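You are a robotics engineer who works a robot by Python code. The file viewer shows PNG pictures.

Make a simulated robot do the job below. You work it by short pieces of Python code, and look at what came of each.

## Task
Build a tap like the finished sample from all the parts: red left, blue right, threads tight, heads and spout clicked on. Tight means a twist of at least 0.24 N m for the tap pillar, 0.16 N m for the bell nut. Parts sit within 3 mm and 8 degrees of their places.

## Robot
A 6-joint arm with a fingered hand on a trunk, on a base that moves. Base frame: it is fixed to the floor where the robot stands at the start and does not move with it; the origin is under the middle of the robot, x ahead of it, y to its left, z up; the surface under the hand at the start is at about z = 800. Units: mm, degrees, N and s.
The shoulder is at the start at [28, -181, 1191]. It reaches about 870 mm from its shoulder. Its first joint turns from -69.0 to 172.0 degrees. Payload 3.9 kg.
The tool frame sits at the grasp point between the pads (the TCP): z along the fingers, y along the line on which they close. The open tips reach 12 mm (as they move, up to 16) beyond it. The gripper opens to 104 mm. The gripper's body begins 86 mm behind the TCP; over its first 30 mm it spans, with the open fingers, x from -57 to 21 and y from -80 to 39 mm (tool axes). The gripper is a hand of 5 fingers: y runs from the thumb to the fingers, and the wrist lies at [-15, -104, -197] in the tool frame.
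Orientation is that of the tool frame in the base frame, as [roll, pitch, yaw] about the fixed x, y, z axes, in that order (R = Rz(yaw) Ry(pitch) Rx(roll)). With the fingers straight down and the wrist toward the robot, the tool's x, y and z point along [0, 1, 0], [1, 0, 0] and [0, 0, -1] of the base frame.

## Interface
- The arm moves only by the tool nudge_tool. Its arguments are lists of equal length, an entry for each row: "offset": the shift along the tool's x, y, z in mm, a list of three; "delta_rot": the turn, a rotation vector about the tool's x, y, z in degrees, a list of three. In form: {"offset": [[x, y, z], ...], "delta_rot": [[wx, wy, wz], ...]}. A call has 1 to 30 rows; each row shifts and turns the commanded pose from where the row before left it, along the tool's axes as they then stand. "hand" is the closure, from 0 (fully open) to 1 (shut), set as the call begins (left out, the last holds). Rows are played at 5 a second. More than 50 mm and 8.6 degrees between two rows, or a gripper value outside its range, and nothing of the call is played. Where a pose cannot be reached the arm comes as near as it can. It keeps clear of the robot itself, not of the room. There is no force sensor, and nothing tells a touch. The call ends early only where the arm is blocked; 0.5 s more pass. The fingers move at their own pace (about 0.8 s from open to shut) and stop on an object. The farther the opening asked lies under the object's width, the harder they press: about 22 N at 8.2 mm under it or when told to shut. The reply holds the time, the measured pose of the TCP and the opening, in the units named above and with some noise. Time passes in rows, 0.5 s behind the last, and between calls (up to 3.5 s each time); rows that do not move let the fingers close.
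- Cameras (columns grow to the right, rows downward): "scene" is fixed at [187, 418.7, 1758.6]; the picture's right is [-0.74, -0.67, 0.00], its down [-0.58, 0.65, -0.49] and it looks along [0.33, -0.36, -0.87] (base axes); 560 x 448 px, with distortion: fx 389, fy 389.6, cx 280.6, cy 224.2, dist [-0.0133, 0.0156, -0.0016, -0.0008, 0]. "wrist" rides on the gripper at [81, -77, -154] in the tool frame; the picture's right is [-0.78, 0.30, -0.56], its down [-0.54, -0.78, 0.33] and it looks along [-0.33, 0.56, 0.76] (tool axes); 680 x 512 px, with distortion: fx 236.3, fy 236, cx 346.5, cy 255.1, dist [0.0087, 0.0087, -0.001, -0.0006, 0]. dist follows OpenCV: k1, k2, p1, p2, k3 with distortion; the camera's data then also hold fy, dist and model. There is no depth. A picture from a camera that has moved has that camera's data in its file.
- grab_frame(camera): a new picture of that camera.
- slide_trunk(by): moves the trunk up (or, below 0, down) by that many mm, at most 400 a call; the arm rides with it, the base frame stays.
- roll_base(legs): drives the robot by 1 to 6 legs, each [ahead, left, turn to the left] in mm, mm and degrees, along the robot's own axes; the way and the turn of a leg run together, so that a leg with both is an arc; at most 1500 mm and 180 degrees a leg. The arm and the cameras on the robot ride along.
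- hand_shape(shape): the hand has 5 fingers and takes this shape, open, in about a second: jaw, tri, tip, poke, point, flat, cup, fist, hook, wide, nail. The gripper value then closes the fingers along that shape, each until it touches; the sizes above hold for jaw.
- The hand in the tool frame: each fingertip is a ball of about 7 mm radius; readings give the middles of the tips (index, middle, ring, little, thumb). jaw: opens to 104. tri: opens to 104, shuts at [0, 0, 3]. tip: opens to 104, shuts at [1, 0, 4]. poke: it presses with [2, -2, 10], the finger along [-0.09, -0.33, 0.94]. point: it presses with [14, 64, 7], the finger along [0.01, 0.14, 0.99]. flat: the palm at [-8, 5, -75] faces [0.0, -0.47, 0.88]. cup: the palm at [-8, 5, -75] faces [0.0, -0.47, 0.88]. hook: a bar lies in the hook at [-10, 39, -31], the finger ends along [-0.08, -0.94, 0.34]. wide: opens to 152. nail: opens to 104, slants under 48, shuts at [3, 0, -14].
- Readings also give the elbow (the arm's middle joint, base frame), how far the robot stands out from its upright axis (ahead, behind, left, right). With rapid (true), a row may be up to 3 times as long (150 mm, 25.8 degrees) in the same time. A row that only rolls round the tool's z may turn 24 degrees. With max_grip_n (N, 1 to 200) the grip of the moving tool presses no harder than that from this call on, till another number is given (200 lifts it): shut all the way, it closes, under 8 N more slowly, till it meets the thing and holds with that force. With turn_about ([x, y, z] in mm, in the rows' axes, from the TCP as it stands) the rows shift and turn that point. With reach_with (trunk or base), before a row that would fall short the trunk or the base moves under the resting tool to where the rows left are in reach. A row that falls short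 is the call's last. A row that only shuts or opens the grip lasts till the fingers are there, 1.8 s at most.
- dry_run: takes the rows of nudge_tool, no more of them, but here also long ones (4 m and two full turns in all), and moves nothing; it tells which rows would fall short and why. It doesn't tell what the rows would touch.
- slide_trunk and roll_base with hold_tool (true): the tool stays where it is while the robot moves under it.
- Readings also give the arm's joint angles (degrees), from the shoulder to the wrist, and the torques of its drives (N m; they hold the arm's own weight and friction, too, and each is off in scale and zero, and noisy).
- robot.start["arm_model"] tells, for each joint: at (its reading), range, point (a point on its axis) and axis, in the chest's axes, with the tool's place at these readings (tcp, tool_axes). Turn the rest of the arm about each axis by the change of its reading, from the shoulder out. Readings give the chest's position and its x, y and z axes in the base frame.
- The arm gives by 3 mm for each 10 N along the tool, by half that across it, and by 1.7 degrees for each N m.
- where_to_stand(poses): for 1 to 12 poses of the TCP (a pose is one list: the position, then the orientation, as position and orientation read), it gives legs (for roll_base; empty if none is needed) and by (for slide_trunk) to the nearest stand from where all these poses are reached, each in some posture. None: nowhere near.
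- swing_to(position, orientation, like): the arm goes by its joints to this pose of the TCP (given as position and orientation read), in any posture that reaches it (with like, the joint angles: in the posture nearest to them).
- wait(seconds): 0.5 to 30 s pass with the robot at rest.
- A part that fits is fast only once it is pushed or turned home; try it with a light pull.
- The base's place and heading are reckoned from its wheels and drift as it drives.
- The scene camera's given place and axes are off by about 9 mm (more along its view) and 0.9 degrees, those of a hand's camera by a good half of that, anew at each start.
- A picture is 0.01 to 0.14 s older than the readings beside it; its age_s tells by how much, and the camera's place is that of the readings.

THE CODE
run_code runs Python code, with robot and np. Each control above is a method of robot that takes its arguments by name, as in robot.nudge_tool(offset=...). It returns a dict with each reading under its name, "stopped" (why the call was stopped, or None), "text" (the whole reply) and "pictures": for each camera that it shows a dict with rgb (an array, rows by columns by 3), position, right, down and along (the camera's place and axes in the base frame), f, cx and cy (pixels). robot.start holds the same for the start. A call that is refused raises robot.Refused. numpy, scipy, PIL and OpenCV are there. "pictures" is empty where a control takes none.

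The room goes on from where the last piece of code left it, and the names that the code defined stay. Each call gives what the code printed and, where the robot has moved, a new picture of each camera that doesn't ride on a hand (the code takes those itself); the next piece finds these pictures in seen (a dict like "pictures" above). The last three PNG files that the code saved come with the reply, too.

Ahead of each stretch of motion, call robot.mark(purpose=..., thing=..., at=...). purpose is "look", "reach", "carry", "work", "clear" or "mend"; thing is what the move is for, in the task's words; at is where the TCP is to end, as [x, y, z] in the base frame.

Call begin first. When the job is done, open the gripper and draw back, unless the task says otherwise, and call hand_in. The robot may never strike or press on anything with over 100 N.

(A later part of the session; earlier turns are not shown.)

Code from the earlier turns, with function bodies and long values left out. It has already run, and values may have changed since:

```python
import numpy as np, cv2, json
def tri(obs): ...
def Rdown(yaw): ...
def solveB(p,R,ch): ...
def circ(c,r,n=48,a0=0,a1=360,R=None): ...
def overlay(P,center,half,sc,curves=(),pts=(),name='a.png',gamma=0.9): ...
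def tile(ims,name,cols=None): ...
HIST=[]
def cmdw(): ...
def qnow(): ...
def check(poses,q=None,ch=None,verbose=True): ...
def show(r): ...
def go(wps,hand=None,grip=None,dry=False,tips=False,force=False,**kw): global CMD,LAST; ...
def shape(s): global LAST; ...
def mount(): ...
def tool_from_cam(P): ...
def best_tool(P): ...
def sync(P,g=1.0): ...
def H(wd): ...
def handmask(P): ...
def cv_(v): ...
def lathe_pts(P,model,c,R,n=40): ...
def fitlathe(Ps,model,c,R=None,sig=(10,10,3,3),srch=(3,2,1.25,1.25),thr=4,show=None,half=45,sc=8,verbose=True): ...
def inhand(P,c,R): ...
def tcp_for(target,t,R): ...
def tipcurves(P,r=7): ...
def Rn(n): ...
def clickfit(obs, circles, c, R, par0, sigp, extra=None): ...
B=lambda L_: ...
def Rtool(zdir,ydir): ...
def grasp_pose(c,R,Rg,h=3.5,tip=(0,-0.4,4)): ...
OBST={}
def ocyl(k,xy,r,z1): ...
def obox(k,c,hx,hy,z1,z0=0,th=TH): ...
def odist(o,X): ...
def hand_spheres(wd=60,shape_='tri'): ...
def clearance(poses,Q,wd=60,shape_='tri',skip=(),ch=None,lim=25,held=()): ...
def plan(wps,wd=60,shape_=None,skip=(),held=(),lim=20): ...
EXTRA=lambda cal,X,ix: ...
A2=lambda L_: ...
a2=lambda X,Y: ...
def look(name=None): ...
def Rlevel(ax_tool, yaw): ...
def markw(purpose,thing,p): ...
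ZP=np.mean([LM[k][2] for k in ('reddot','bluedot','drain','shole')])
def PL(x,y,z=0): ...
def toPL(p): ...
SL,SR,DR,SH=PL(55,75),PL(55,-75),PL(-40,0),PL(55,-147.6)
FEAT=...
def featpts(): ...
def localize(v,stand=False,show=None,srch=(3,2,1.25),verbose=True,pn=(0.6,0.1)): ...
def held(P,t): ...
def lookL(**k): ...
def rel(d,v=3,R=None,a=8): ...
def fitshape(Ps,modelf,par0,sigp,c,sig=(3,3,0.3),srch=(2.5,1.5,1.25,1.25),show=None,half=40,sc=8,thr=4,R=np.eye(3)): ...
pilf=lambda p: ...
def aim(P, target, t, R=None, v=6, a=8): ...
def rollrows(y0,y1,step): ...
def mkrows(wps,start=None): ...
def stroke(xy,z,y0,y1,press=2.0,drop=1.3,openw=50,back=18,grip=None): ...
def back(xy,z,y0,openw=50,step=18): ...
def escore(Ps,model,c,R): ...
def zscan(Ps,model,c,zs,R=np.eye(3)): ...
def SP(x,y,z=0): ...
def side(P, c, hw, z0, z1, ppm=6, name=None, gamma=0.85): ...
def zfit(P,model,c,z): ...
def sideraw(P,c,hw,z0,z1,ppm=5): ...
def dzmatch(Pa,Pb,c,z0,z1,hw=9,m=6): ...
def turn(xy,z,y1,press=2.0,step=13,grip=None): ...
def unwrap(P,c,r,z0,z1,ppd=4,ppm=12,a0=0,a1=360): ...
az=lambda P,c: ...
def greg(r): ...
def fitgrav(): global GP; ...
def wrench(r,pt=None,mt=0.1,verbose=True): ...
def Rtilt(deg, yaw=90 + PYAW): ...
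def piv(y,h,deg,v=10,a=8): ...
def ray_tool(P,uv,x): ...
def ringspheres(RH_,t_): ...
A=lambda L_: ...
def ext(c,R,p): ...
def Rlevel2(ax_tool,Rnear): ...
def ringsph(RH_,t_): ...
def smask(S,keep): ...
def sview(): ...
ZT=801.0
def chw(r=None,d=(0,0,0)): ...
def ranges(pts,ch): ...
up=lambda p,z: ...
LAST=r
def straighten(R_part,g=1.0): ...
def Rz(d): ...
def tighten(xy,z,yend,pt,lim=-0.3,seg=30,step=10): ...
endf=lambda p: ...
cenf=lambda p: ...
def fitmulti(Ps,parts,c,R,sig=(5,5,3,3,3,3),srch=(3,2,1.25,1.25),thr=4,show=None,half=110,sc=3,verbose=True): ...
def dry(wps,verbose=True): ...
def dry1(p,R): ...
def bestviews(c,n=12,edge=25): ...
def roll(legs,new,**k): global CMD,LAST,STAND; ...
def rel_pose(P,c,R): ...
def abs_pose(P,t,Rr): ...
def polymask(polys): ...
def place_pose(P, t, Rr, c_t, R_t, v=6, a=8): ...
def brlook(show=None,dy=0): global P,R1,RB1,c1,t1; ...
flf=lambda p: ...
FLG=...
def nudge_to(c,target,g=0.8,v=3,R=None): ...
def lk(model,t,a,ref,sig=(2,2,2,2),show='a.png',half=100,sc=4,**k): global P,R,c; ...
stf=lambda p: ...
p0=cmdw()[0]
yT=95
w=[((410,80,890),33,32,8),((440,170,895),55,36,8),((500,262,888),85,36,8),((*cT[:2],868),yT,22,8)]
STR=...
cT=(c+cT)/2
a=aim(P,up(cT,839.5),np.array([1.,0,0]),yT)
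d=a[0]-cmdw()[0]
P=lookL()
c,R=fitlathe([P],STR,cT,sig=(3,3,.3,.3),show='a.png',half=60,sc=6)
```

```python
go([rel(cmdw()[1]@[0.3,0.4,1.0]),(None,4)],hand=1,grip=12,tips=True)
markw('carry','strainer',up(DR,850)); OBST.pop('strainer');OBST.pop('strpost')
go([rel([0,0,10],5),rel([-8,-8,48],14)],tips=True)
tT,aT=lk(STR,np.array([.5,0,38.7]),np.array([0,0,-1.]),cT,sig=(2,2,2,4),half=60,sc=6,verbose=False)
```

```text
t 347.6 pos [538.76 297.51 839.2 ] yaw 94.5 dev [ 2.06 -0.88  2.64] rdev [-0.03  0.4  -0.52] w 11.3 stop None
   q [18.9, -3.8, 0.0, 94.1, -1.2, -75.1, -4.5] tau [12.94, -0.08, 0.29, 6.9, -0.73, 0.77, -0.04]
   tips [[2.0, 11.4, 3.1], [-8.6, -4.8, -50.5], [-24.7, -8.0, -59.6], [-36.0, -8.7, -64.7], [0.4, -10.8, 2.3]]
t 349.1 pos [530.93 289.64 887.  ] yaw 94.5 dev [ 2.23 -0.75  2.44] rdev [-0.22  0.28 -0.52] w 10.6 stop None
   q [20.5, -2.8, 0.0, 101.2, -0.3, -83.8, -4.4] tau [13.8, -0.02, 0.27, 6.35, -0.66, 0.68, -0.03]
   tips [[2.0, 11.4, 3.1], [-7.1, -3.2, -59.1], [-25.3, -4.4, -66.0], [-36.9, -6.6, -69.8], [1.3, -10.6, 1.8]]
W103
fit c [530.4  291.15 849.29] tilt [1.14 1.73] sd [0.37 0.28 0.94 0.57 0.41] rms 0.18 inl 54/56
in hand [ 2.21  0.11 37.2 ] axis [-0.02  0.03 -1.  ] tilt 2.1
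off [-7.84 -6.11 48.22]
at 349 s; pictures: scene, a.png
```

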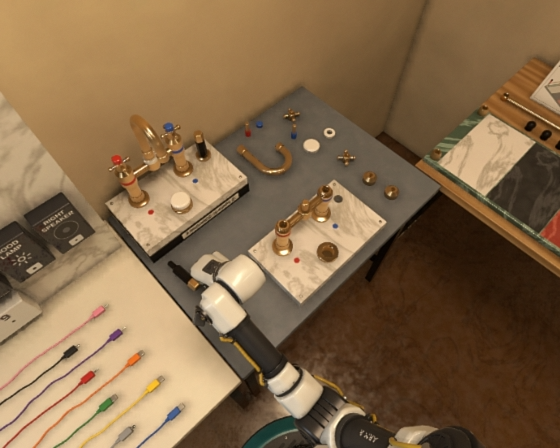

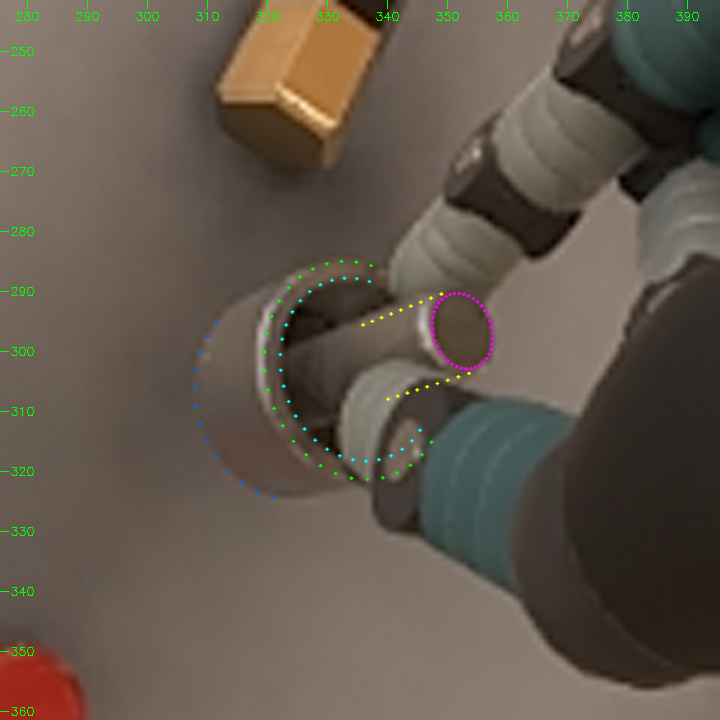

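```python
cFl=up(DR,ZP+8)+[-0.3,0.2,0]
c,R=fitlathe([P],STR,held(P,np.array([1.6,.6,38.3])),R,sig=(2,2,.4,3)); tT,aT=inhand(P,c,R)
RD=Rlevel(aT,28); pD=tcp_for(cFl+[0,0,5],tT,RD)+[1,0,-2.5]
w=[((490,255,898),82,30,8),((440,170,900),55,34,8),((410,80,900),36,32,8),(pD+[0,0,12],RD,24,8),(pD,RD,8,8)]
plan(w,wd=12)
if dry(w):
    go(w,tips=True); tT,aT=lk(STR,tT,aT,cFl,sig=(2,2,.4,3),half=60,sc=6)
```

```text
fit c [530.8  290.95 848.34] tilt [0.49 0.1 ] sd [0.23 0.21 0.38 0.4  0.35] rms 0.29 inl 59/63
in hand [ 1.98  0.5  38.15] axis [-0.03  0.03 -1.  ] tilt 2.4
model q min [ -0.  -1. 106. -10. -95.   1.] max [ 17.  39. 116.   3. -85.  68.] bad []
clear 
15 rows
15 every row is in reach
t 352.5 pos [399.76   6.23 882.6 ] yaw 27.7 dev [0.1  0.56 3.15] rdev [-0.02  0.26 -0.29] w 11.3 stop None
   q [0.8, 36.8, 0.0, 106.8, 0.6, -91.0, 67.3] tau [7.78, 11.14, 0.27, 5.46, -1.48, 0.29, -0.01]
   tips [[2.0, 11.4, 3.1], [-7.1, -3.2, -59.1], [-25.3, -4.4, -66.0], [-36.9, -6.6, -69.8], [0.6, -9.6, 2.0]]
W104
loc W104 [ 1.14  0.3   0.16 -0.1  -0.01 -0.  ]  rms 0.14 inl 122/129 ['reddot', 'bluedot', 'shole', 'eR', 'eN', 'eL']
fit c [400.96   5.74 844.52] tilt [ 0.16 -0.88] sd [0.25 0.25 0.38 0.43 0.56] rms 0.27 inl 51/54
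in hand [ 3.19  0.37 38.04] axis [-0.05  0.03 -1.  ] tilt 3.0
off [0.82 1.13 5.73]
at 353 s; pictures: scene, a.png
```

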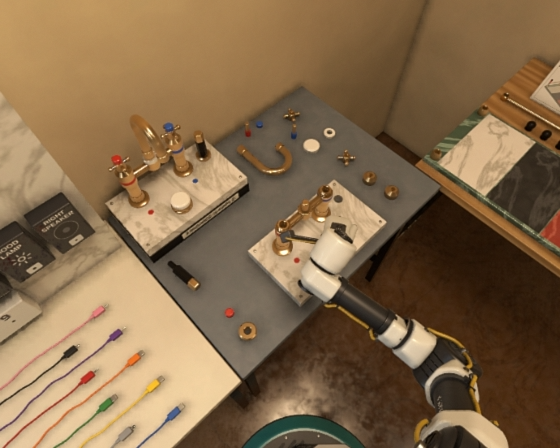

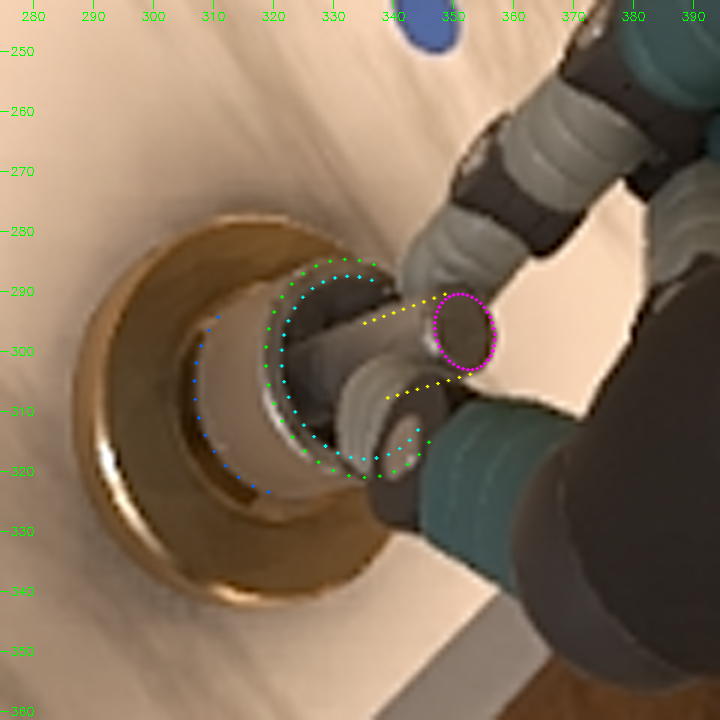

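```python
a=nudge_to(c,cFl+[0,0,2],g=0.9,v=2.5)
go([a,(a[0]+[0,0,-8],a[1],2.5,8)]); tT,aT=lk(STR,tT,aT,cFl,sig=(2,2,.4,3),half=60,sc=6); wrench(LAST);
```

```text
t 354.0 pos [399.96   5.33 871.3 ] yaw 27.7 dev [1.03 0.68 3.59] rdev [-0.07  0.12 -0.29] w 10.6 stop None
   q [0.2, 36.3, 0.0, 105.5, 0.0, -89.2, 67.5] tau [7.64, 10.12, 0.33, 4.17, -1.41, 0.31, -0.03]
W105
loc W105 [ 0.38  1.68 -0.22 -0.21  0.01  0.01]  rms 0.13 inl 113/118 ['reddot', 'bluedot', 'shole', 'eR', 'eN', 'eL']
fit c [400.8    4.21 834.59] tilt [ 0.78 -1.35] sd [0.29 0.31 0.38 0.55 0.57] rms 0.16 inl 46/51
in hand [ 4.    0.33 38.  ] axis [-0.07  0.03 -1.  ] tilt 4.4
off [ 0.66 -0.4  -4.19]
   F [ 0.7 -2.3 -2.3] M [-0.02 -0.02  0.04] sd Mz 0.06 dtau [-0.83  0.05 -0.97 -0.07  0.   -0.03]
at 354 s; pictures: scene, a.png
```

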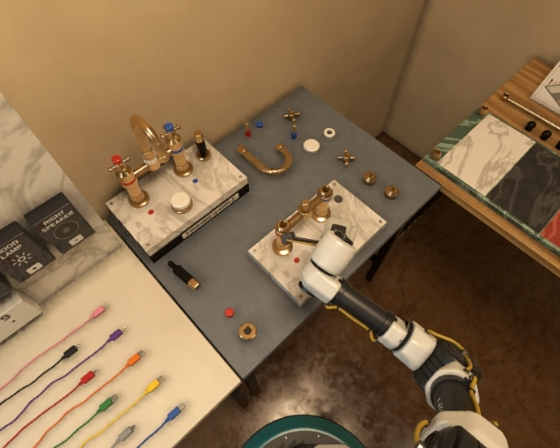

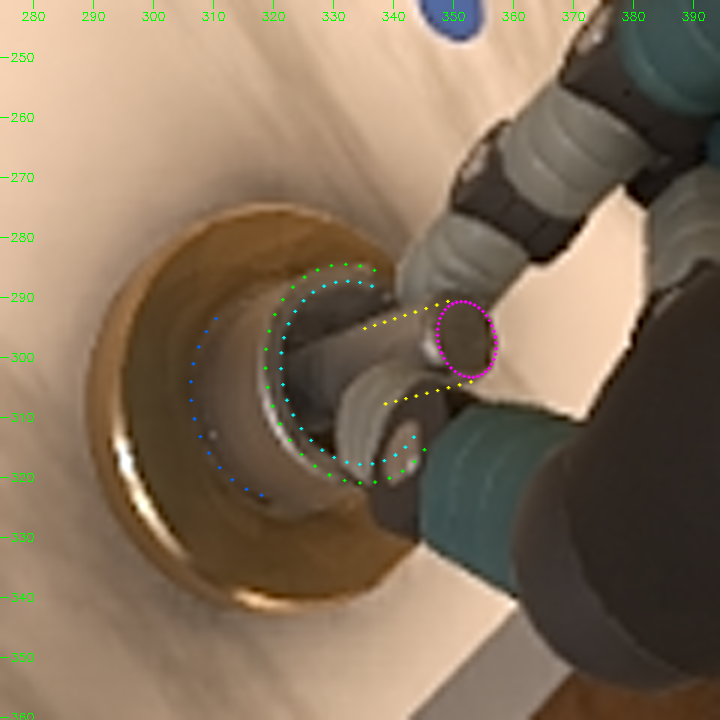

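```python
go([rel([0,0,-18],4)]); tT,aT=lk(STR,tT,aT,cFl,sig=(2,2,1,3),half=60,sc=6); wrench(LAST); print(P['tw'][0])
Ps=[cv_(v) for v in ('W81','W84','W30','W64')]
for v in ('W30','W64'): localize(v)
Ps=[cv_(v) for v in ('W81','W84','W30','W64')]
tile([overlay(P_,np.array([416,291,820.]),45,6,name=None) for P_ in Ps],'b.png',2); bestviews(np.array([416,291,820.]))
```

```text
t 355.7 pos [397.86   5.74 853.8 ] yaw 27.8 dev [-1.06  1.08  4.09] rdev [ 0.02  0.17 -0.19] w 10.7 stop None
   q [-0.4, 34.3, 0.0, 103.2, -2.1, -86.4, 67.3] tau [8.25, 9.96, 0.33, 5.45, -1.44, 0.29, -0.04]
W106
loc W106 [ 1.42  1.03 -0.17 -0.1   0.04  0.04]  rms 0.14 inl 116/121 ['reddot', 'bluedot', 'shole', 'eF', 'eR', 'eN', 'eL']
fit c [400.1    3.85 814.91] tilt [-1.01 -0.47] sd [0.36 0.5  0.85 0.69 0.7 ] rms 0.35 inl 37/41
in hand [ 3.87  1.66 38.35] axis [-0.07  0.01 -1.  ] tilt 4.2
off [ -0.04  -0.76 -23.87]
   F [-0.4 -0.   0.6] M [-0.01 -0.01  0.05] sd Mz 0.06 dtau [-0.12  0.17  0.14 -0.09 -0.02 -0.04]
[396.63   5.1  853.32]
loc W30 [ 0.55 -0.48 -0.11 -0.02  0.07  0.1 ]  rms 0.11 inl 94/95 ['reddot', 'eF', 'eN', 'eL', 'sNL']
loc W64 [ 0.57 -0.92  0.81  0.15 -0.05 -0.14]  rms 0.19 inl 56/63 ['reddot', 'smp_red', 'eF', 'eN']
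(221, 'W65', [318.0, 235.0], [290.0, 245.0, 996.0])
(230, 'W103', [233.0, 457.0], [451.0, 364.0, 1035.0])
(264, 'W64', [295.0, 250.0], [290.0, 241.0, 1046.0])
(273, 'W82', [462.0, 435.0], [644.0, 299.0, 969.0])
(273, 'W83', [463.0, 436.0], [644.0, 299.0, 970.0])
(304, 'W81', [409.0, 422.0], [640.0, 298.0, 1025.0])
(305, 'W84', [414.0, 423.0], [643.0, 299.0, 1023.0])
(334, 'W26', [238.0, 116.0], [397.0, 41.0, 1041.0])
(336, 'W25', [238.0, 118.0], [398.0, 40.0, 1043.0])
(342, 'W24', [237.0, 126.0], [397.0, 42.0, 1054.0])
(345, 'W38', [284.0, 123.0], [406.0, 19.0, 1032.0])
(346, 'W36', [285.0, 125.0], [406.0, 18.0, 1033.0])
at 356 s; pictures: scene, a.png, b.png
```

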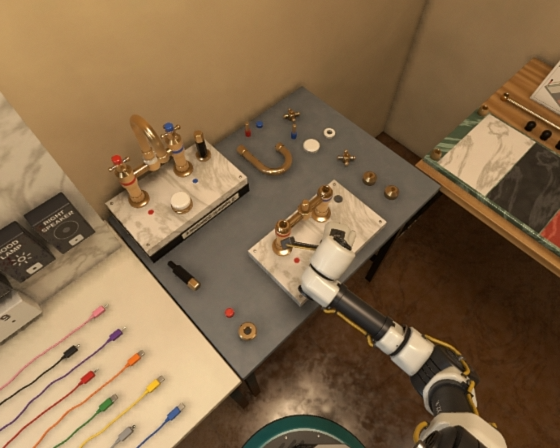

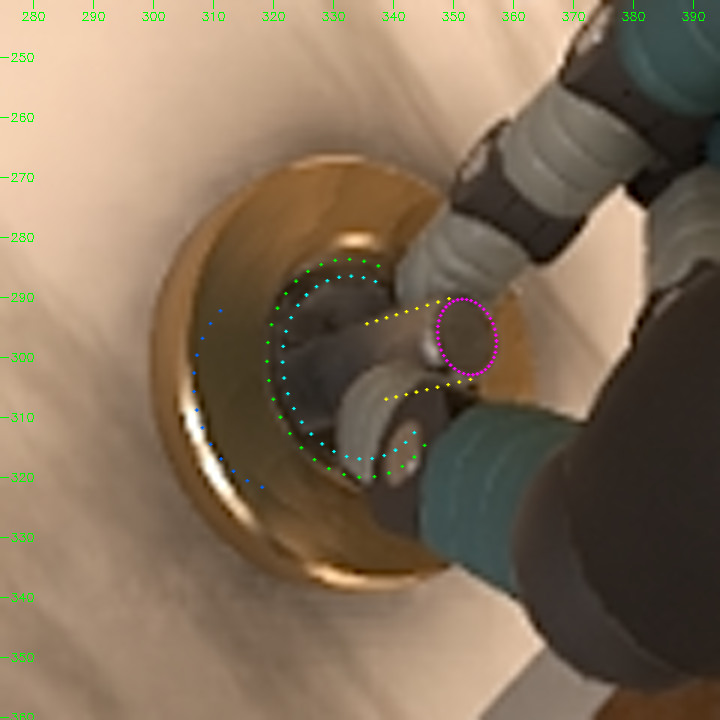

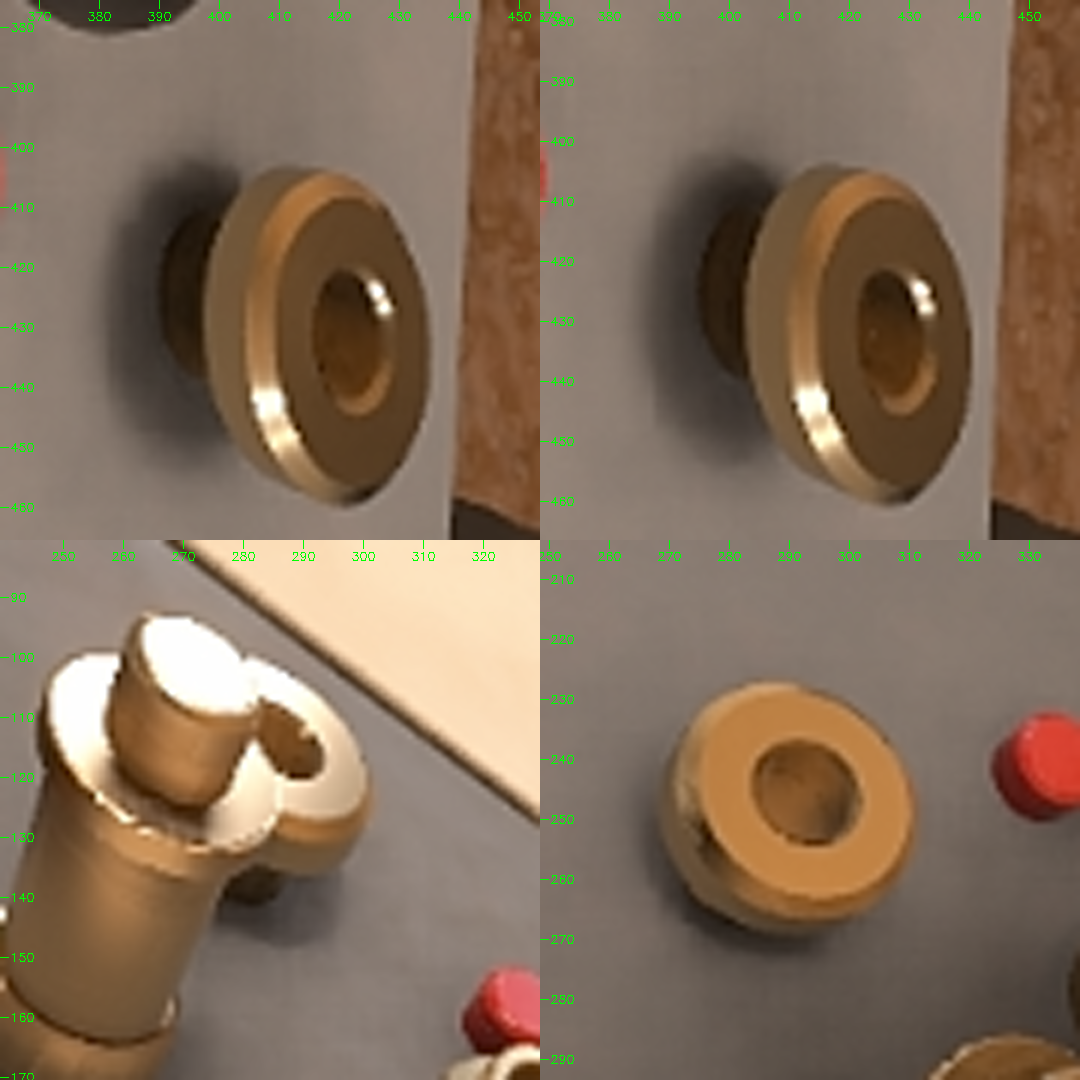

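```python
Ps=[cv_(v) for v in ('W81','W83','W65','W64','W103','W26')]; localize('W26'); Ps[-1]=cv_('W26')
hf=lambda p:[('c',p[0],p[1],-80,80),('c',p[0],p[2],-80,80),('c',p[3],p[4],0,360),('c',p[5],p[4],0,360),('c',p[6],0,-60,60)]
cH,pH=fitshape(Ps,hf,[22,18,28,19.5,31,9,12.5],[2,3,3,2,3,1,2],(417,293,ZT),sig=(4,4,.2),srch=(5,3,2,1.25,1.25),show='a.png',half=45,sc=6)
Ps=[cv_(v) for v in ('W81','W83','W65','W64','W103','W101')]
cf=lambda p:[('c',p[0],0,-70,70),('c',p[1],p[2],100,260),('s',p[0],2,8,(1,-1))]
cRC,pRC=fitshape(Ps,cf,[10.5,9.5,12],[2,2,3],(484,294,ZT),sig=(4,4,.2),srch=(5,3,2,1.25,1.25),show='b.png',half=30,sc=8)
```

```text
loc W26 [ 0.47 -0.45  0.47 -0.01  0.05  0.11]  rms 0.15 inl 116/118 ['reddot', 'smp_red', 'eF', 'eN', 'eL', 'sNL']
shape c [417.67 291.79 801.  ] par [21.94 18.46 27.27 18.07 31.7  10.36 14.  ] sd [0.07 0.07 0.18 0.18 0.45 0.4  0.08 0.2  0.08 0.15] rms 0.32 inl 120/158
shape c [480.63 291.65 800.95] par [11.08 10.31 11.27] sd [0.07 0.06 0.14 0.07 0.17 0.32] rms 0.21 inl 124/128
at 356 s; pictures: a.png, b.png
```

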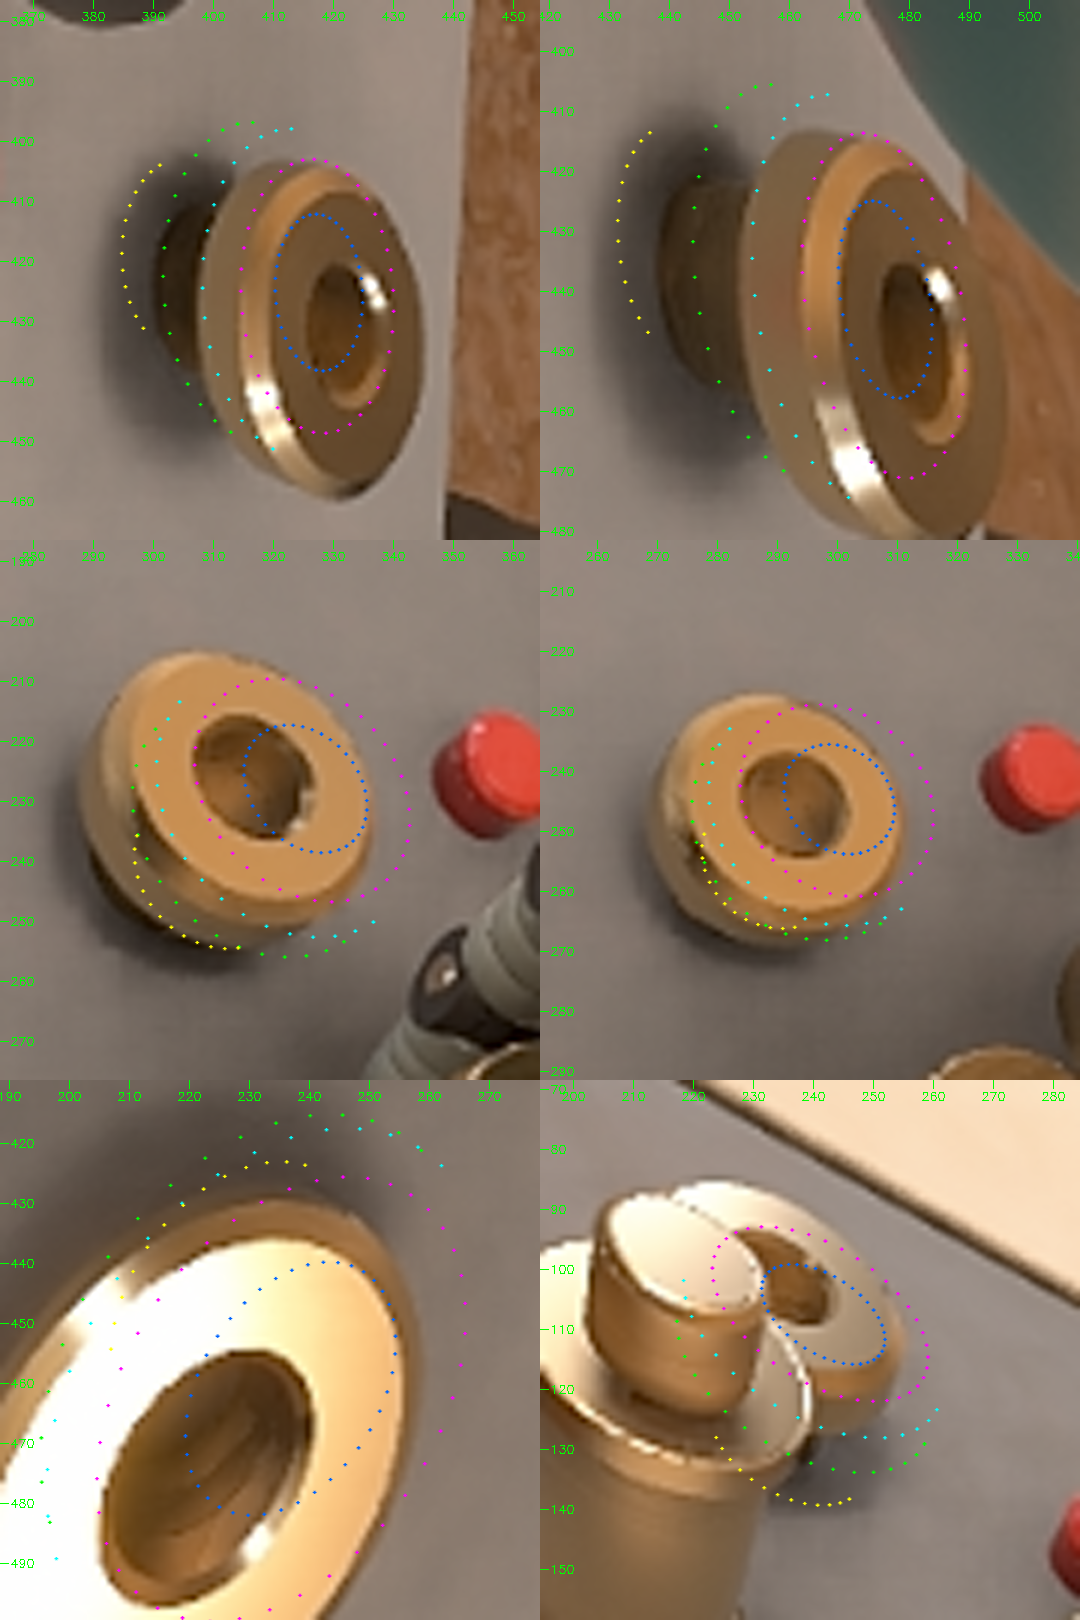

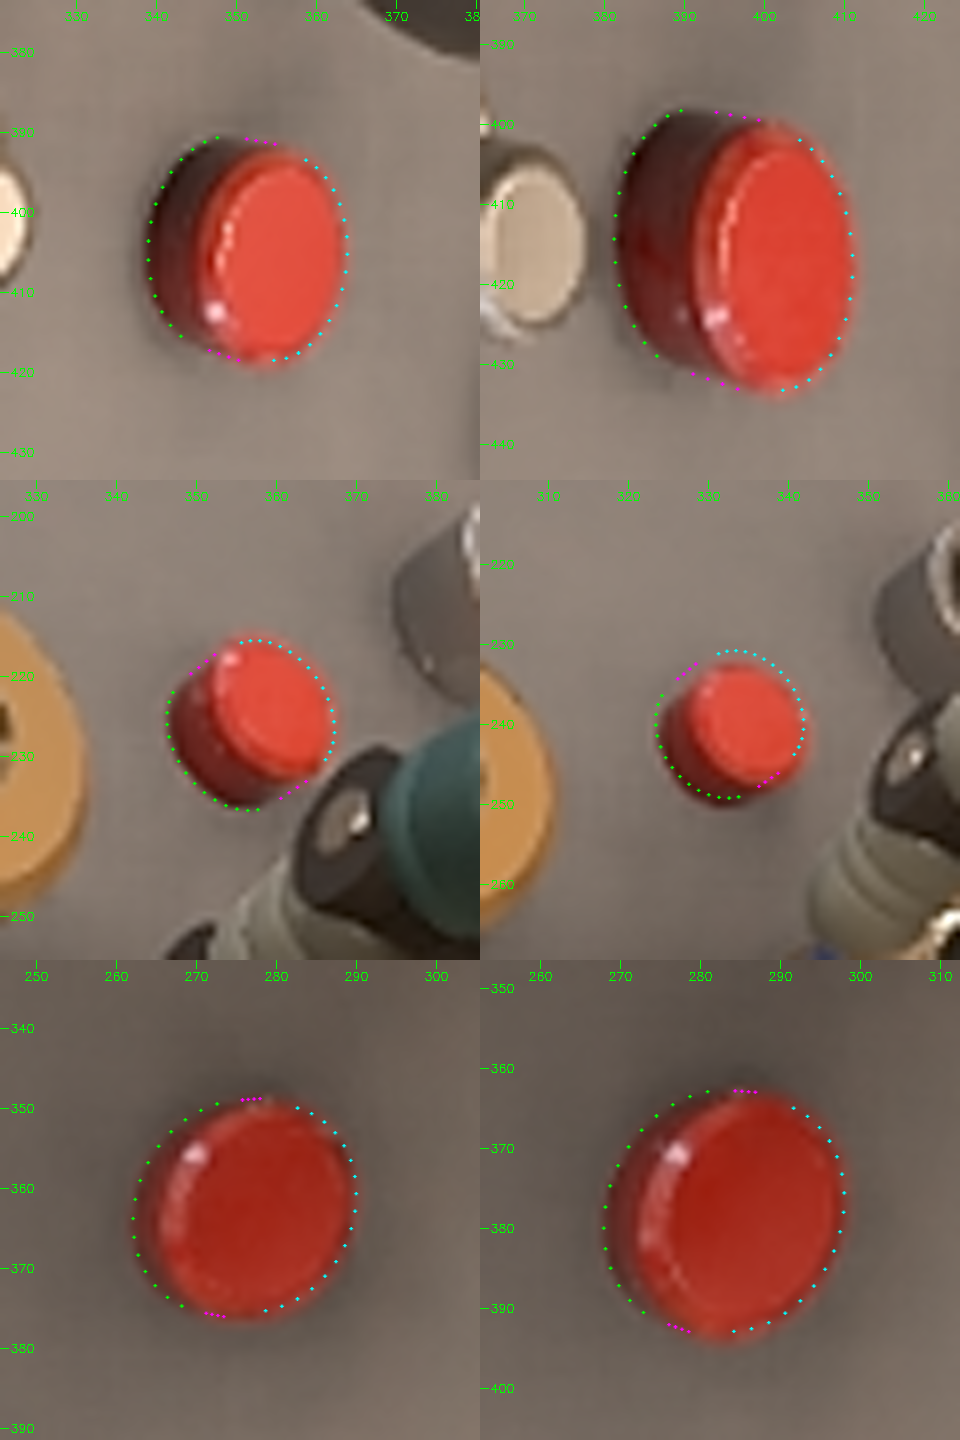

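```python
X,e=tri([(cv_('W81'),np.array([422.3,432.5])),(cv_('W83'),np.array([482.5,451])),(cv_('W65'),np.array([307,226.])),(cv_('W64'),np.array([293,245.5])),(cv_('W103'),np.array([223,475.]))]); print(X,e)
Ps=[cv_(v) for v in ('W81','W83','W65','W64','W103','W84')]
cH,pH=fitshape(Ps,hf,[22,X[2]-ZT-12,X[2]-ZT-3,19.,X[2]-ZT,9.3,12.5],[2,3,3,2,3,1,2],(*X[:2],ZT),sig=(2,2,.2),srch=(3,2,1.25,1.25),show='a.png',half=45,sc=6)
```

```text
[407.28 296.24 830.05] [array([ 0.2, -0.3]), array([-1.5, -1.4]), array([5.8, 1.1]), array([-3.7, -1.3]), array([-3.4,  2.6])]
shape c [409.51 295.62 801.07] par [21.8  18.81 28.08 18.98 31.49  9.87 13.79] sd [0.05 0.03 0.17 0.07 0.26 0.24 0.04 0.18 0.04 0.15] rms 0.33 inl 364/407
at 356 s; pictures: a.png
```

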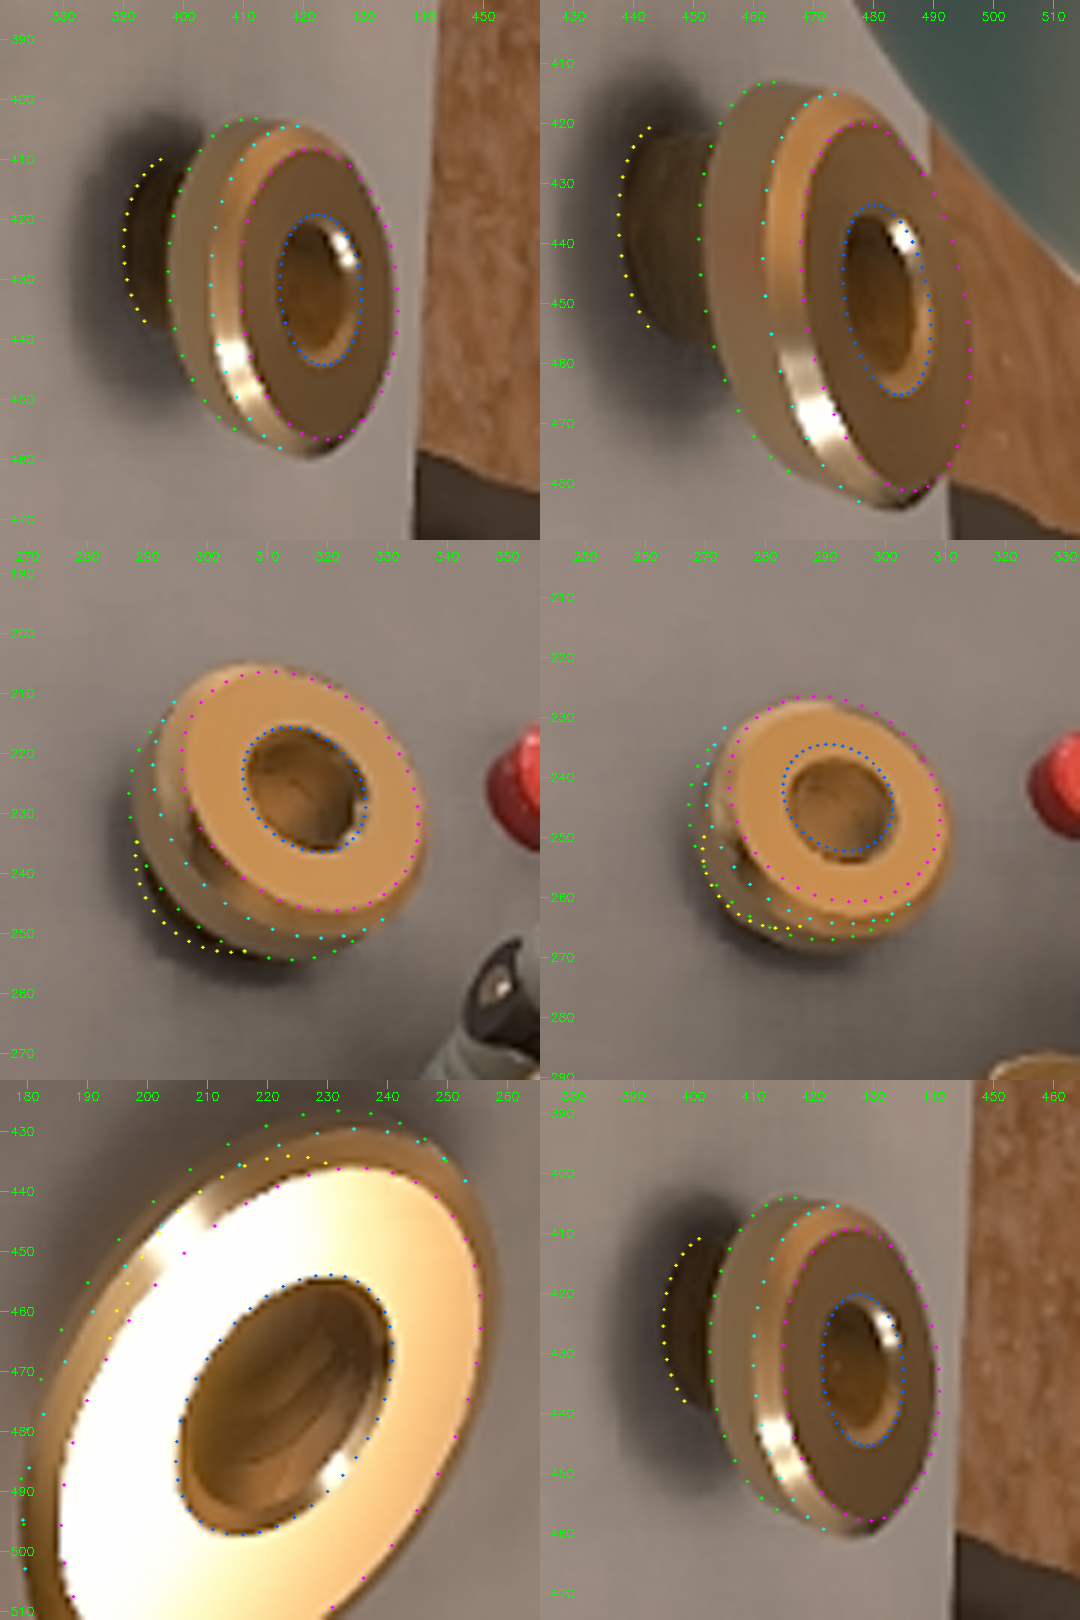

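```python
ocyl('strpost',DR,5.5,ZP+8+19); ocyl('holder',cH,22,832.5); ocyl('redcap',cRC,11,813)
print(ranges({'h':up(cH,827),'hH':up(cH,870),'hHH':(430,270,920)},chw()))
yH=125; p0=cmdw()[0]
w1=[(p0+[0,0,16],28,10,8),(p0+[4,16,42],30,20,8)]
w2=[((420,90,905),48,30,8),((432,180,905),88,30,8.4),((418,262,890),118,28,8.4),((*cH[:2],862),yH,20,8)]
plan(w1+w2+[((*cH[:2],827),yH,8,8)],wd=60,shape_='tri'); dry(w1+w2+[((*cH[:2],827),yH,8,8)])
```

```text
h 110..180, hH 110..180, hHH 100..170
model q min [ -1.   9. 104.   1. -91. -27.] max [  3.  39. 124.  31. -83.  70.] bad []
clear holder/tip 7@22, flange/tip 9@0, holder/thumb 11@23, brR/fing 13@7, holder/fing 13@23, plate/tip 14@0, table/tip 16@23, pilL/fing 17@7
24 rows
24 every row is in reach
at 356 s; pictures: scene
```

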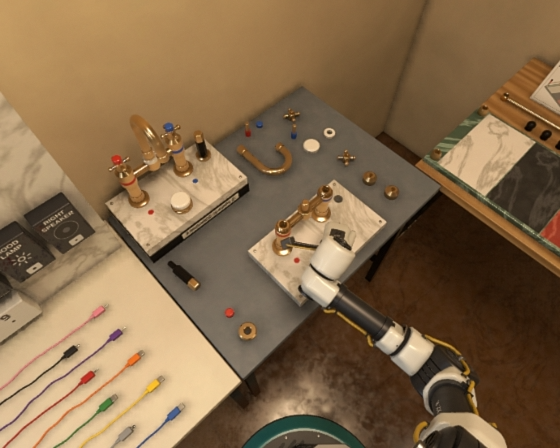

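```python
markw('clear','strainer',p0+[4,16,42])
shape('tri'); go(w1,hand=H(60),grip=200)
P=lookL(); c,R=fitlathe([P],[STR[2],STR[4],('c',12.5,19.75,110,250)],cFl-[0,0,25],sig=(1,1,3,1),show='a.png',half=60,sc=6); print(c-cFl)
markw('reach','spray holder',up(cH,827)); go(w2)
HOL=[('c',21.8,18.8,-80,80),('c',21.8,28.1,-80,80),('c',19,31.5,0,360),('c',9.87,31.5,0,360)]
P=lookL(); c,R=fitlathe([P],HOL,cH,sig=(3,3,.3,.3),show='b.png',half=60,sc=6); print(P['tw'][0]); inhand(P,c,R);
```

```text
tri 94.9 [[7.9, 55.5, 4.3], [-8.8, 53.3, 4.5], [-25.0, -7.2, -59.3], [-36.0, -8.3, -63.7], [0.6, -57.5, 2.0]] None
t 358.3 pos [403.12  20.72 896.5 ] yaw 29.7 dev [0.19 0.06 4.79] rdev [-0.    0.   -0.32] w 58.9 stop None
   q [0.4, 38.5, 0.0, 110.5, 4.6, -92.4, 67.8] tau [7.85, 10.87, 0.31, 4.94, -1.36, 0.33, -0.03]
W107
loc W107 [ 1.13  1.37  0.67 -0.18  0.06 -0.02]  rms 0.18 inl 128/137 ['reddot', 'bluedot', 'shole', 'eF', 'eR', 'eN', 'eL', 'sFL', 'sNL']
fit c [400.2    4.89 814.37] tilt [ 0.27 -0.45] sd [0.39 0.84 1.31 0.52 0.51] rms 0.32 inl 33/40
[  0.06   0.27 -24.41]
t 361.7 pos [412.26 297.79 863.2 ] yaw 124.7 dev [2.76 2.17 1.2 ] rdev [-0.17  0.25 -0.32] w 58.9 stop None
   q [2.6, 8.6, 0.0, 122.1, 27.0, -89.9, -24.0] tau [8.88, 2.64, 0.29, 5.94, -0.33, 0.62, -0.04]
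W108
loc W108 [ 0.19  0.5   0.01 -0.05  0.05  0.08]  rms 0.20 inl 56/59 ['reddot', 'smp_red', 'eL']
fit c [409.93 295.03 801.13] tilt [ 0.03 -0.04] sd [0.22 0.17 0.27 0.29 0.27] rms 0.15 inl 72/76
[413.24 297.35 863.11]
in hand [-0.   -3.74 62.01] axis [-0.   -0.01 -1.  ] tilt 0.3
at 362 s; pictures: scene, a.png, b.png
```

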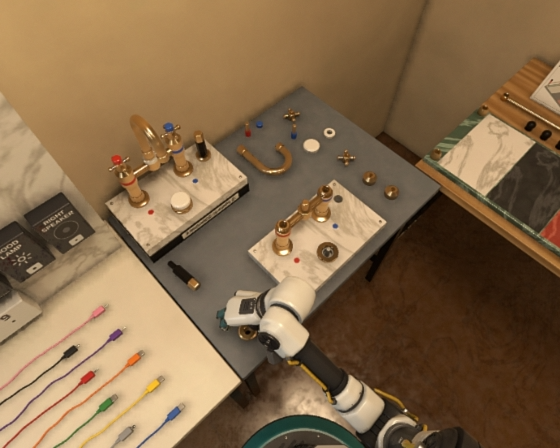

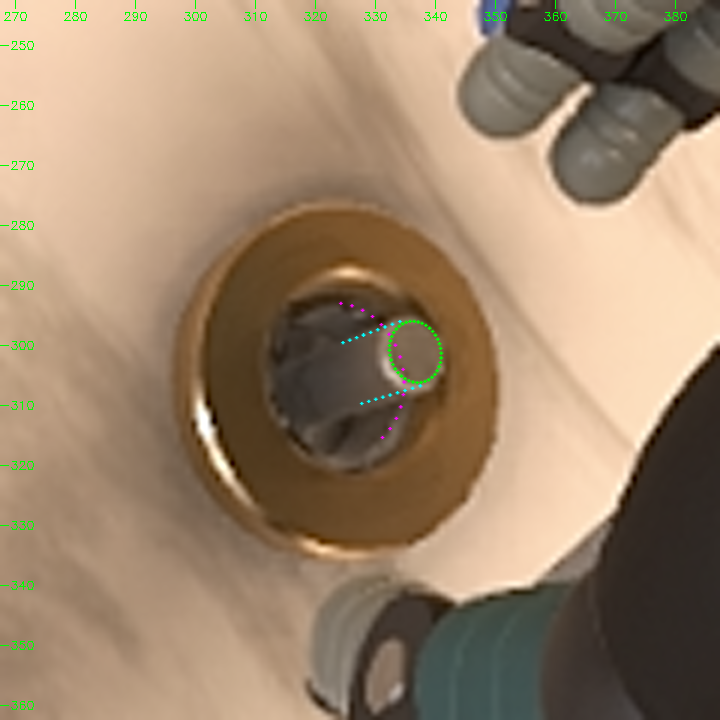

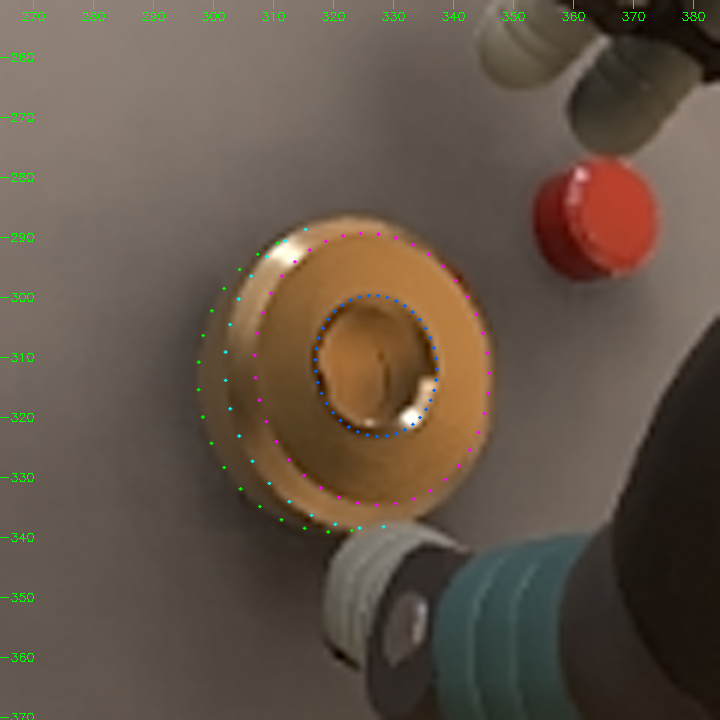

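```python
cH=c.copy()
def down_to(P,target,t=(0,0,0),g=0.8,v=(12,8),pre=14,**k):
    d=np.array(target,float)-held(P,np.array(t,float)); d[:2]*=g; p,Rc=cmdw()
    return go([(p+d+[0,0,pre],Rc,v[0],8),(p+d,Rc,v[1],8)] if -d[2]>pre+4 else [(p+d,Rc,v[1],8)],**k)
down_to(P,up(cH,827),(0,-.7,0))
P=lookL(); c,R=fitlathe([P],HOL,cH,sig=(3,3,.5,.3)); inhand(P,c,R);
```

```text
t 362.9 pos [411.06 295.89 829.  ] yaw 124.6 dev [3.73 1.81 3.12] rdev [-0.03  0.22 -0.42] w 58.9 stop None
   q [-0.1, 8.6, 0.0, 118.2, 27.0, -84.0, -26.6] tau [8.3, 2.07, 0.22, 6.61, -0.44, 0.7, -0.06]
W109
loc W109 [-0.4  -0.2   0.32  0.04 -0.08 -0.01]  rms 0.14 inl 42/42 ['smp_red', 'eL']
fit c [409.52 295.   801.25] tilt [ 0.05 -0.01] sd [0.28 0.17 0.33 0.28 0.27] rms 0.28 inl 74/82
in hand [ 0.23  0.24 27.78] axis [ 0.   -0.01 -1.  ] tilt 0.3
at 363 s; pictures: scene
```

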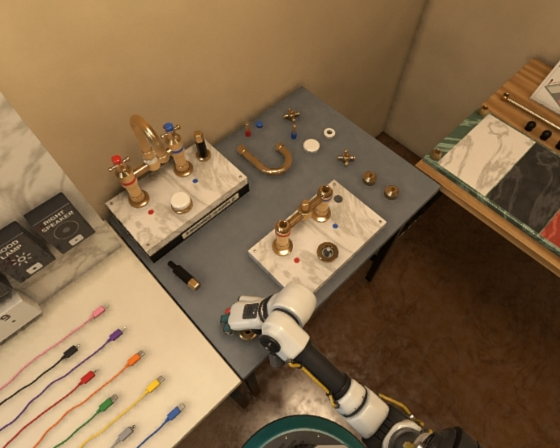

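```python
go([rel([0,0,-1.8]),(None,3)],hand=1,tips=True)
markw('carry','spray holder',up(SH,843)); OBST.pop('holder')
go([rel([0,0,12],6),rel([8,-10,55],15)],tips=True)
tH,aH=lk(HOL,np.array([0,-.7,26.3]),np.array([0,0,-1.]),cH,sig=(2,2,1,3),half=60,sc=6,verbose=False)
for y in (50,60,70,80,90): print(y,solveB(up(SH,843),Rdown(y),chw()),solveB(up(SH,1000),Rdown(y),chw()))
```

```text
t 364.1 pos [410.05 295.   827.3 ] yaw 124.6 dev [2.73 0.92 3.22] rdev [-0.09  0.3  -0.42] w 37.9 stop None
   q [-0.2, 8.6, 0.0, 118.1, 27.0, -83.7, -26.7] tau [7.67, 3.17, 0.39, 6.58, -0.25, 0.8, -0.06]
   tips [[9.1, 25.5, 3.8], [-8.9, 25.7, 3.8], [-25.3, -6.9, -56.4], [-37.0, -7.7, -61.9], [-0.3, -26.5, 2.8]]
t 365.7 pos [418.61 284.16 884.  ] yaw 124.6 dev [3.29 0.08 4.92] rdev [-0.09  0.3  -0.42] w 32.7 stop None
   q [4.4, 12.6, 0.0, 123.2, 30.6, -91.5, -20.9] tau [9.85, 3.0, 0.26, 6.19, -0.35, 0.72, -0.02]
   tips [[9.1, 24.4, 4.1], [-8.7, 23.7, 3.6], [-25.6, -4.5, -65.6], [-36.7, -5.3, -69.4], [-0.4, -26.2, 3.1]]
W110
fit c [418.64 285.57 855.86] tilt [-0.5 -0.2] sd [0.62 0.48 0.5  0.85 0.76] rms 0.20 inl 60/62
in hand [ 0.74 -0.03 26.26] axis [ 0.01  0.   -1.  ] tilt 0.5
off [ 8.71 -9.45 54.73]
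50 [ 26.16  42.55  56.39  24.48 -54.06  22.64] [ 29.06  53.64  74.86  32.01 -75.08  26.86]
60 [ 26.35  44.52  55.46  34.37 -52.35   8.5 ] [ 28.2   56.28  74.11  40.79 -71.88  16.41]
70 [ 28.4   46.04  52.3   44.42 -52.29  -7.56] [ 29.15  57.89  71.7   49.12 -70.34   4.05]
80 [ 33.16  46.82  45.82  53.29 -54.25 -25.44] [ 32.31  58.25  67.41  56.17 -71.16  -9.95]
90 [ 44.12  46.38  31.2   58.38 -57.67 -46.93] [ 37.92  57.35  60.9   60.86 -74.45 -24.99]
at 366 s; pictures: scene, a.png
```

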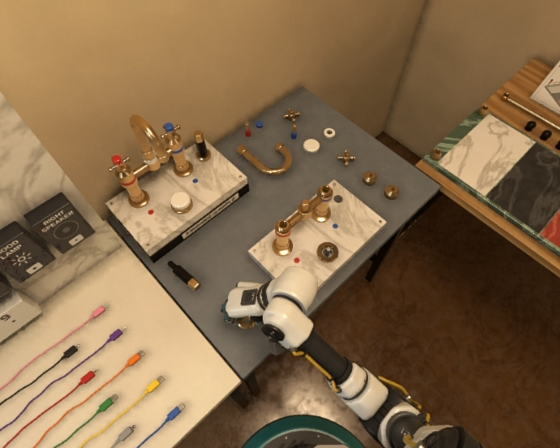

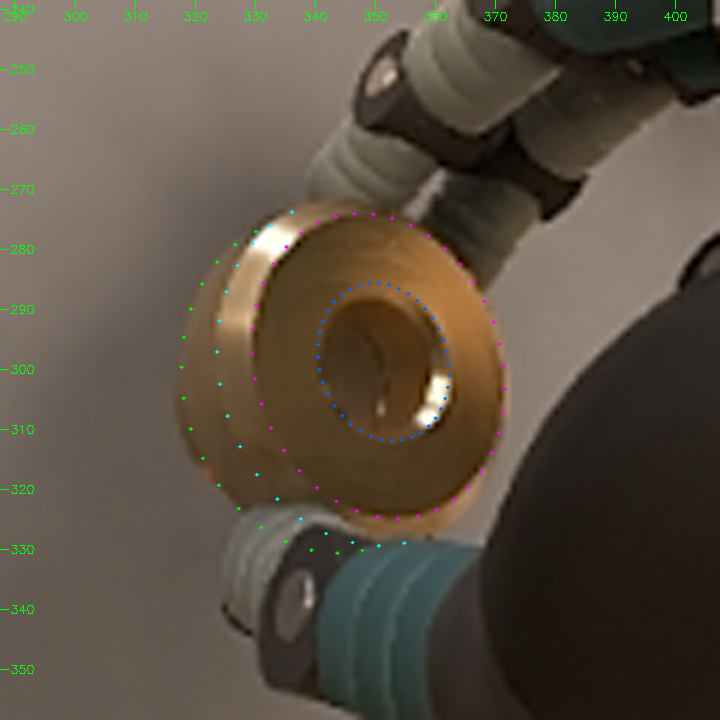

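```python
RD=Rlevel(aH,64); pD=tcp_for(up(SH,ZP+6),tH,RD)+[-1,0,-3]
w=[((450,215,960),112,34,8),((485,120,1012),92,36,8),((495,-40,1018),74,38,8),((490,-130,1002),66,32,8),((pD[0],pD[1]-3,950),RD,28,8),(pD+[0,0,14],RD,24,8),(pD,RD,8,8)]
plan(w,wd=44,held=[(0,0,14,14,'part'),(0,0,0,22,'part')])
if dry(w):
    go(w,tips=True); tH,aH=lk(HOL,tH,aH,SH,sig=(2,2,.4,3),half=60,sc=6)
```

```text
model q min [  5.  19.  58.  34. -91. -15.] max [ 27.  58. 124.  46. -54.  20.] bad []
clear plate/part 1@24, brC/part 16@11, plate/tip 17@24
25 rows
25 every row is in reach
t 372.0 pos [ 482.97 -150.58  862.8 ] yaw 63.6 dev [-1.07 -0.58  2.77] rdev [-0.19  0.34 -0.42] w 32.6 stop None
   q [23.5, 48.0, 0.0, 61.7, 39.3, -55.4, 7.2] tau [11.58, 16.29, 0.32, 5.43, -0.87, 0.77, 0.02]
   tips [[9.1, 24.4, 4.1], [-9.7, 22.9, 3.9], [-25.2, -4.5, -65.2], [-37.5, -6.2, -71.3], [-0.4, -26.2, 3.1]]
W111
loc W111 [ 0.8   1.4  -0.68 -0.1   0.03 -0.03]  rms 0.23 inl 61/68 ['bluedot', 'shole', 'eF', 'eR', 'sNR']
fit c [ 481.49 -150.53  837.41] tilt [-0.03 -0.84] sd [0.42 0.39 0.31 0.51 0.74] rms 0.14 inl 61/65
in hand [ 0.86  0.55 26.17] axis [ 0.   -0.01 -1.  ] tilt 0.7
off [-4.   -1.4   6.62]
at 372 s; pictures: scene, a.png
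```

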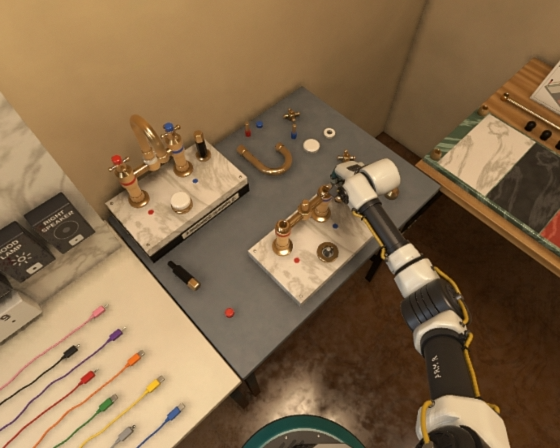

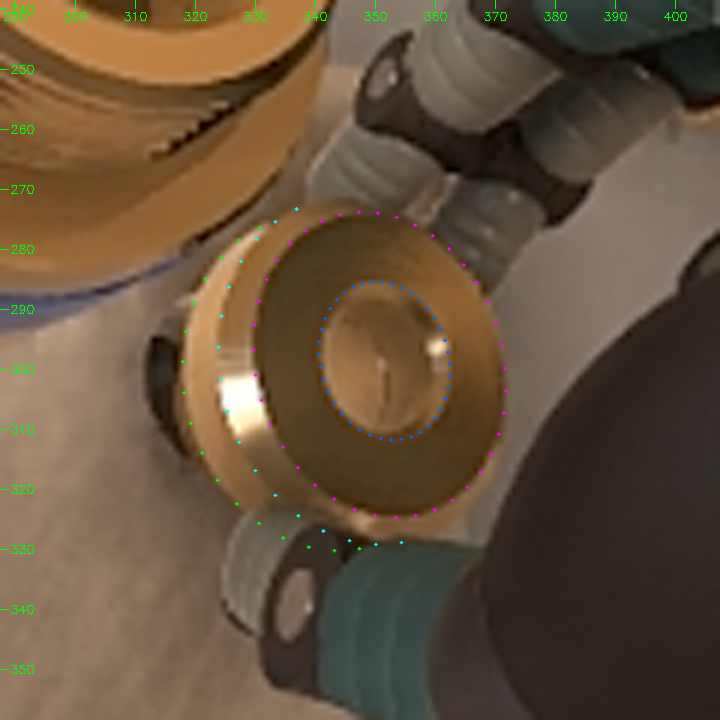

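```python
FSH=FEAT.pop('shole'); P=localize('W111',show='b.png'); c,R=fitlathe([P],HOL,held(P,tH),Rn(P['tw'][1]@aH),sig=(2,2,.4,3)); print(c-SH)
go([nudge_to(c,up(SH,ZP+2),g=0.9)]); tH,aH=lk(HOL,tH,aH,SH,sig=(1,1,.4,1),half=60,sc=6)
overlay(P,SH,50,8,[circ(SH,13.3,40)],name='a.png');
```

```text
loc W111 [ 0.68  1.44 -0.56 -0.11  0.03 -0.06]  rms 0.18 inl 48/52 ['bluedot', 'eR', 'sNR']
fit c [ 481.54 -150.6   837.32] tilt [-0.15 -0.15] sd [0.42 0.4  0.31 0.53 0.74] rms 0.15 inl 61/65
[-3.95 -1.46  6.53]
t 372.9 pos [ 488.38 -148.5   858.7 ] yaw 63.6 dev [0.78 0.18 3.2 ] rdev [-0.19  0.34 -0.42] w 32.6 stop None
   q [25.1, 46.8, 0.0, 59.7, 38.3, -55.0, 6.2] tau [12.69, 14.97, 0.33, 5.19, -1.02, 0.94, -0.05]
W112
loc W112 [ 0.33  0.19 -0.11 -0.02  0.03 -0.02]  rms 0.16 inl 6/7 []
fit c [ 487.71 -147.64  831.52] tilt [0.04 0.19] sd [0.37 0.38 0.32 0.49 0.67] rms 0.17 inl 49/57
in hand [ 0.84  0.42 26.15] axis [ 0.   -0.01 -1.  ] tilt 0.5
off [2.22 1.5  0.73]
at 373 s; pictures: scene, b.png, a.png
```

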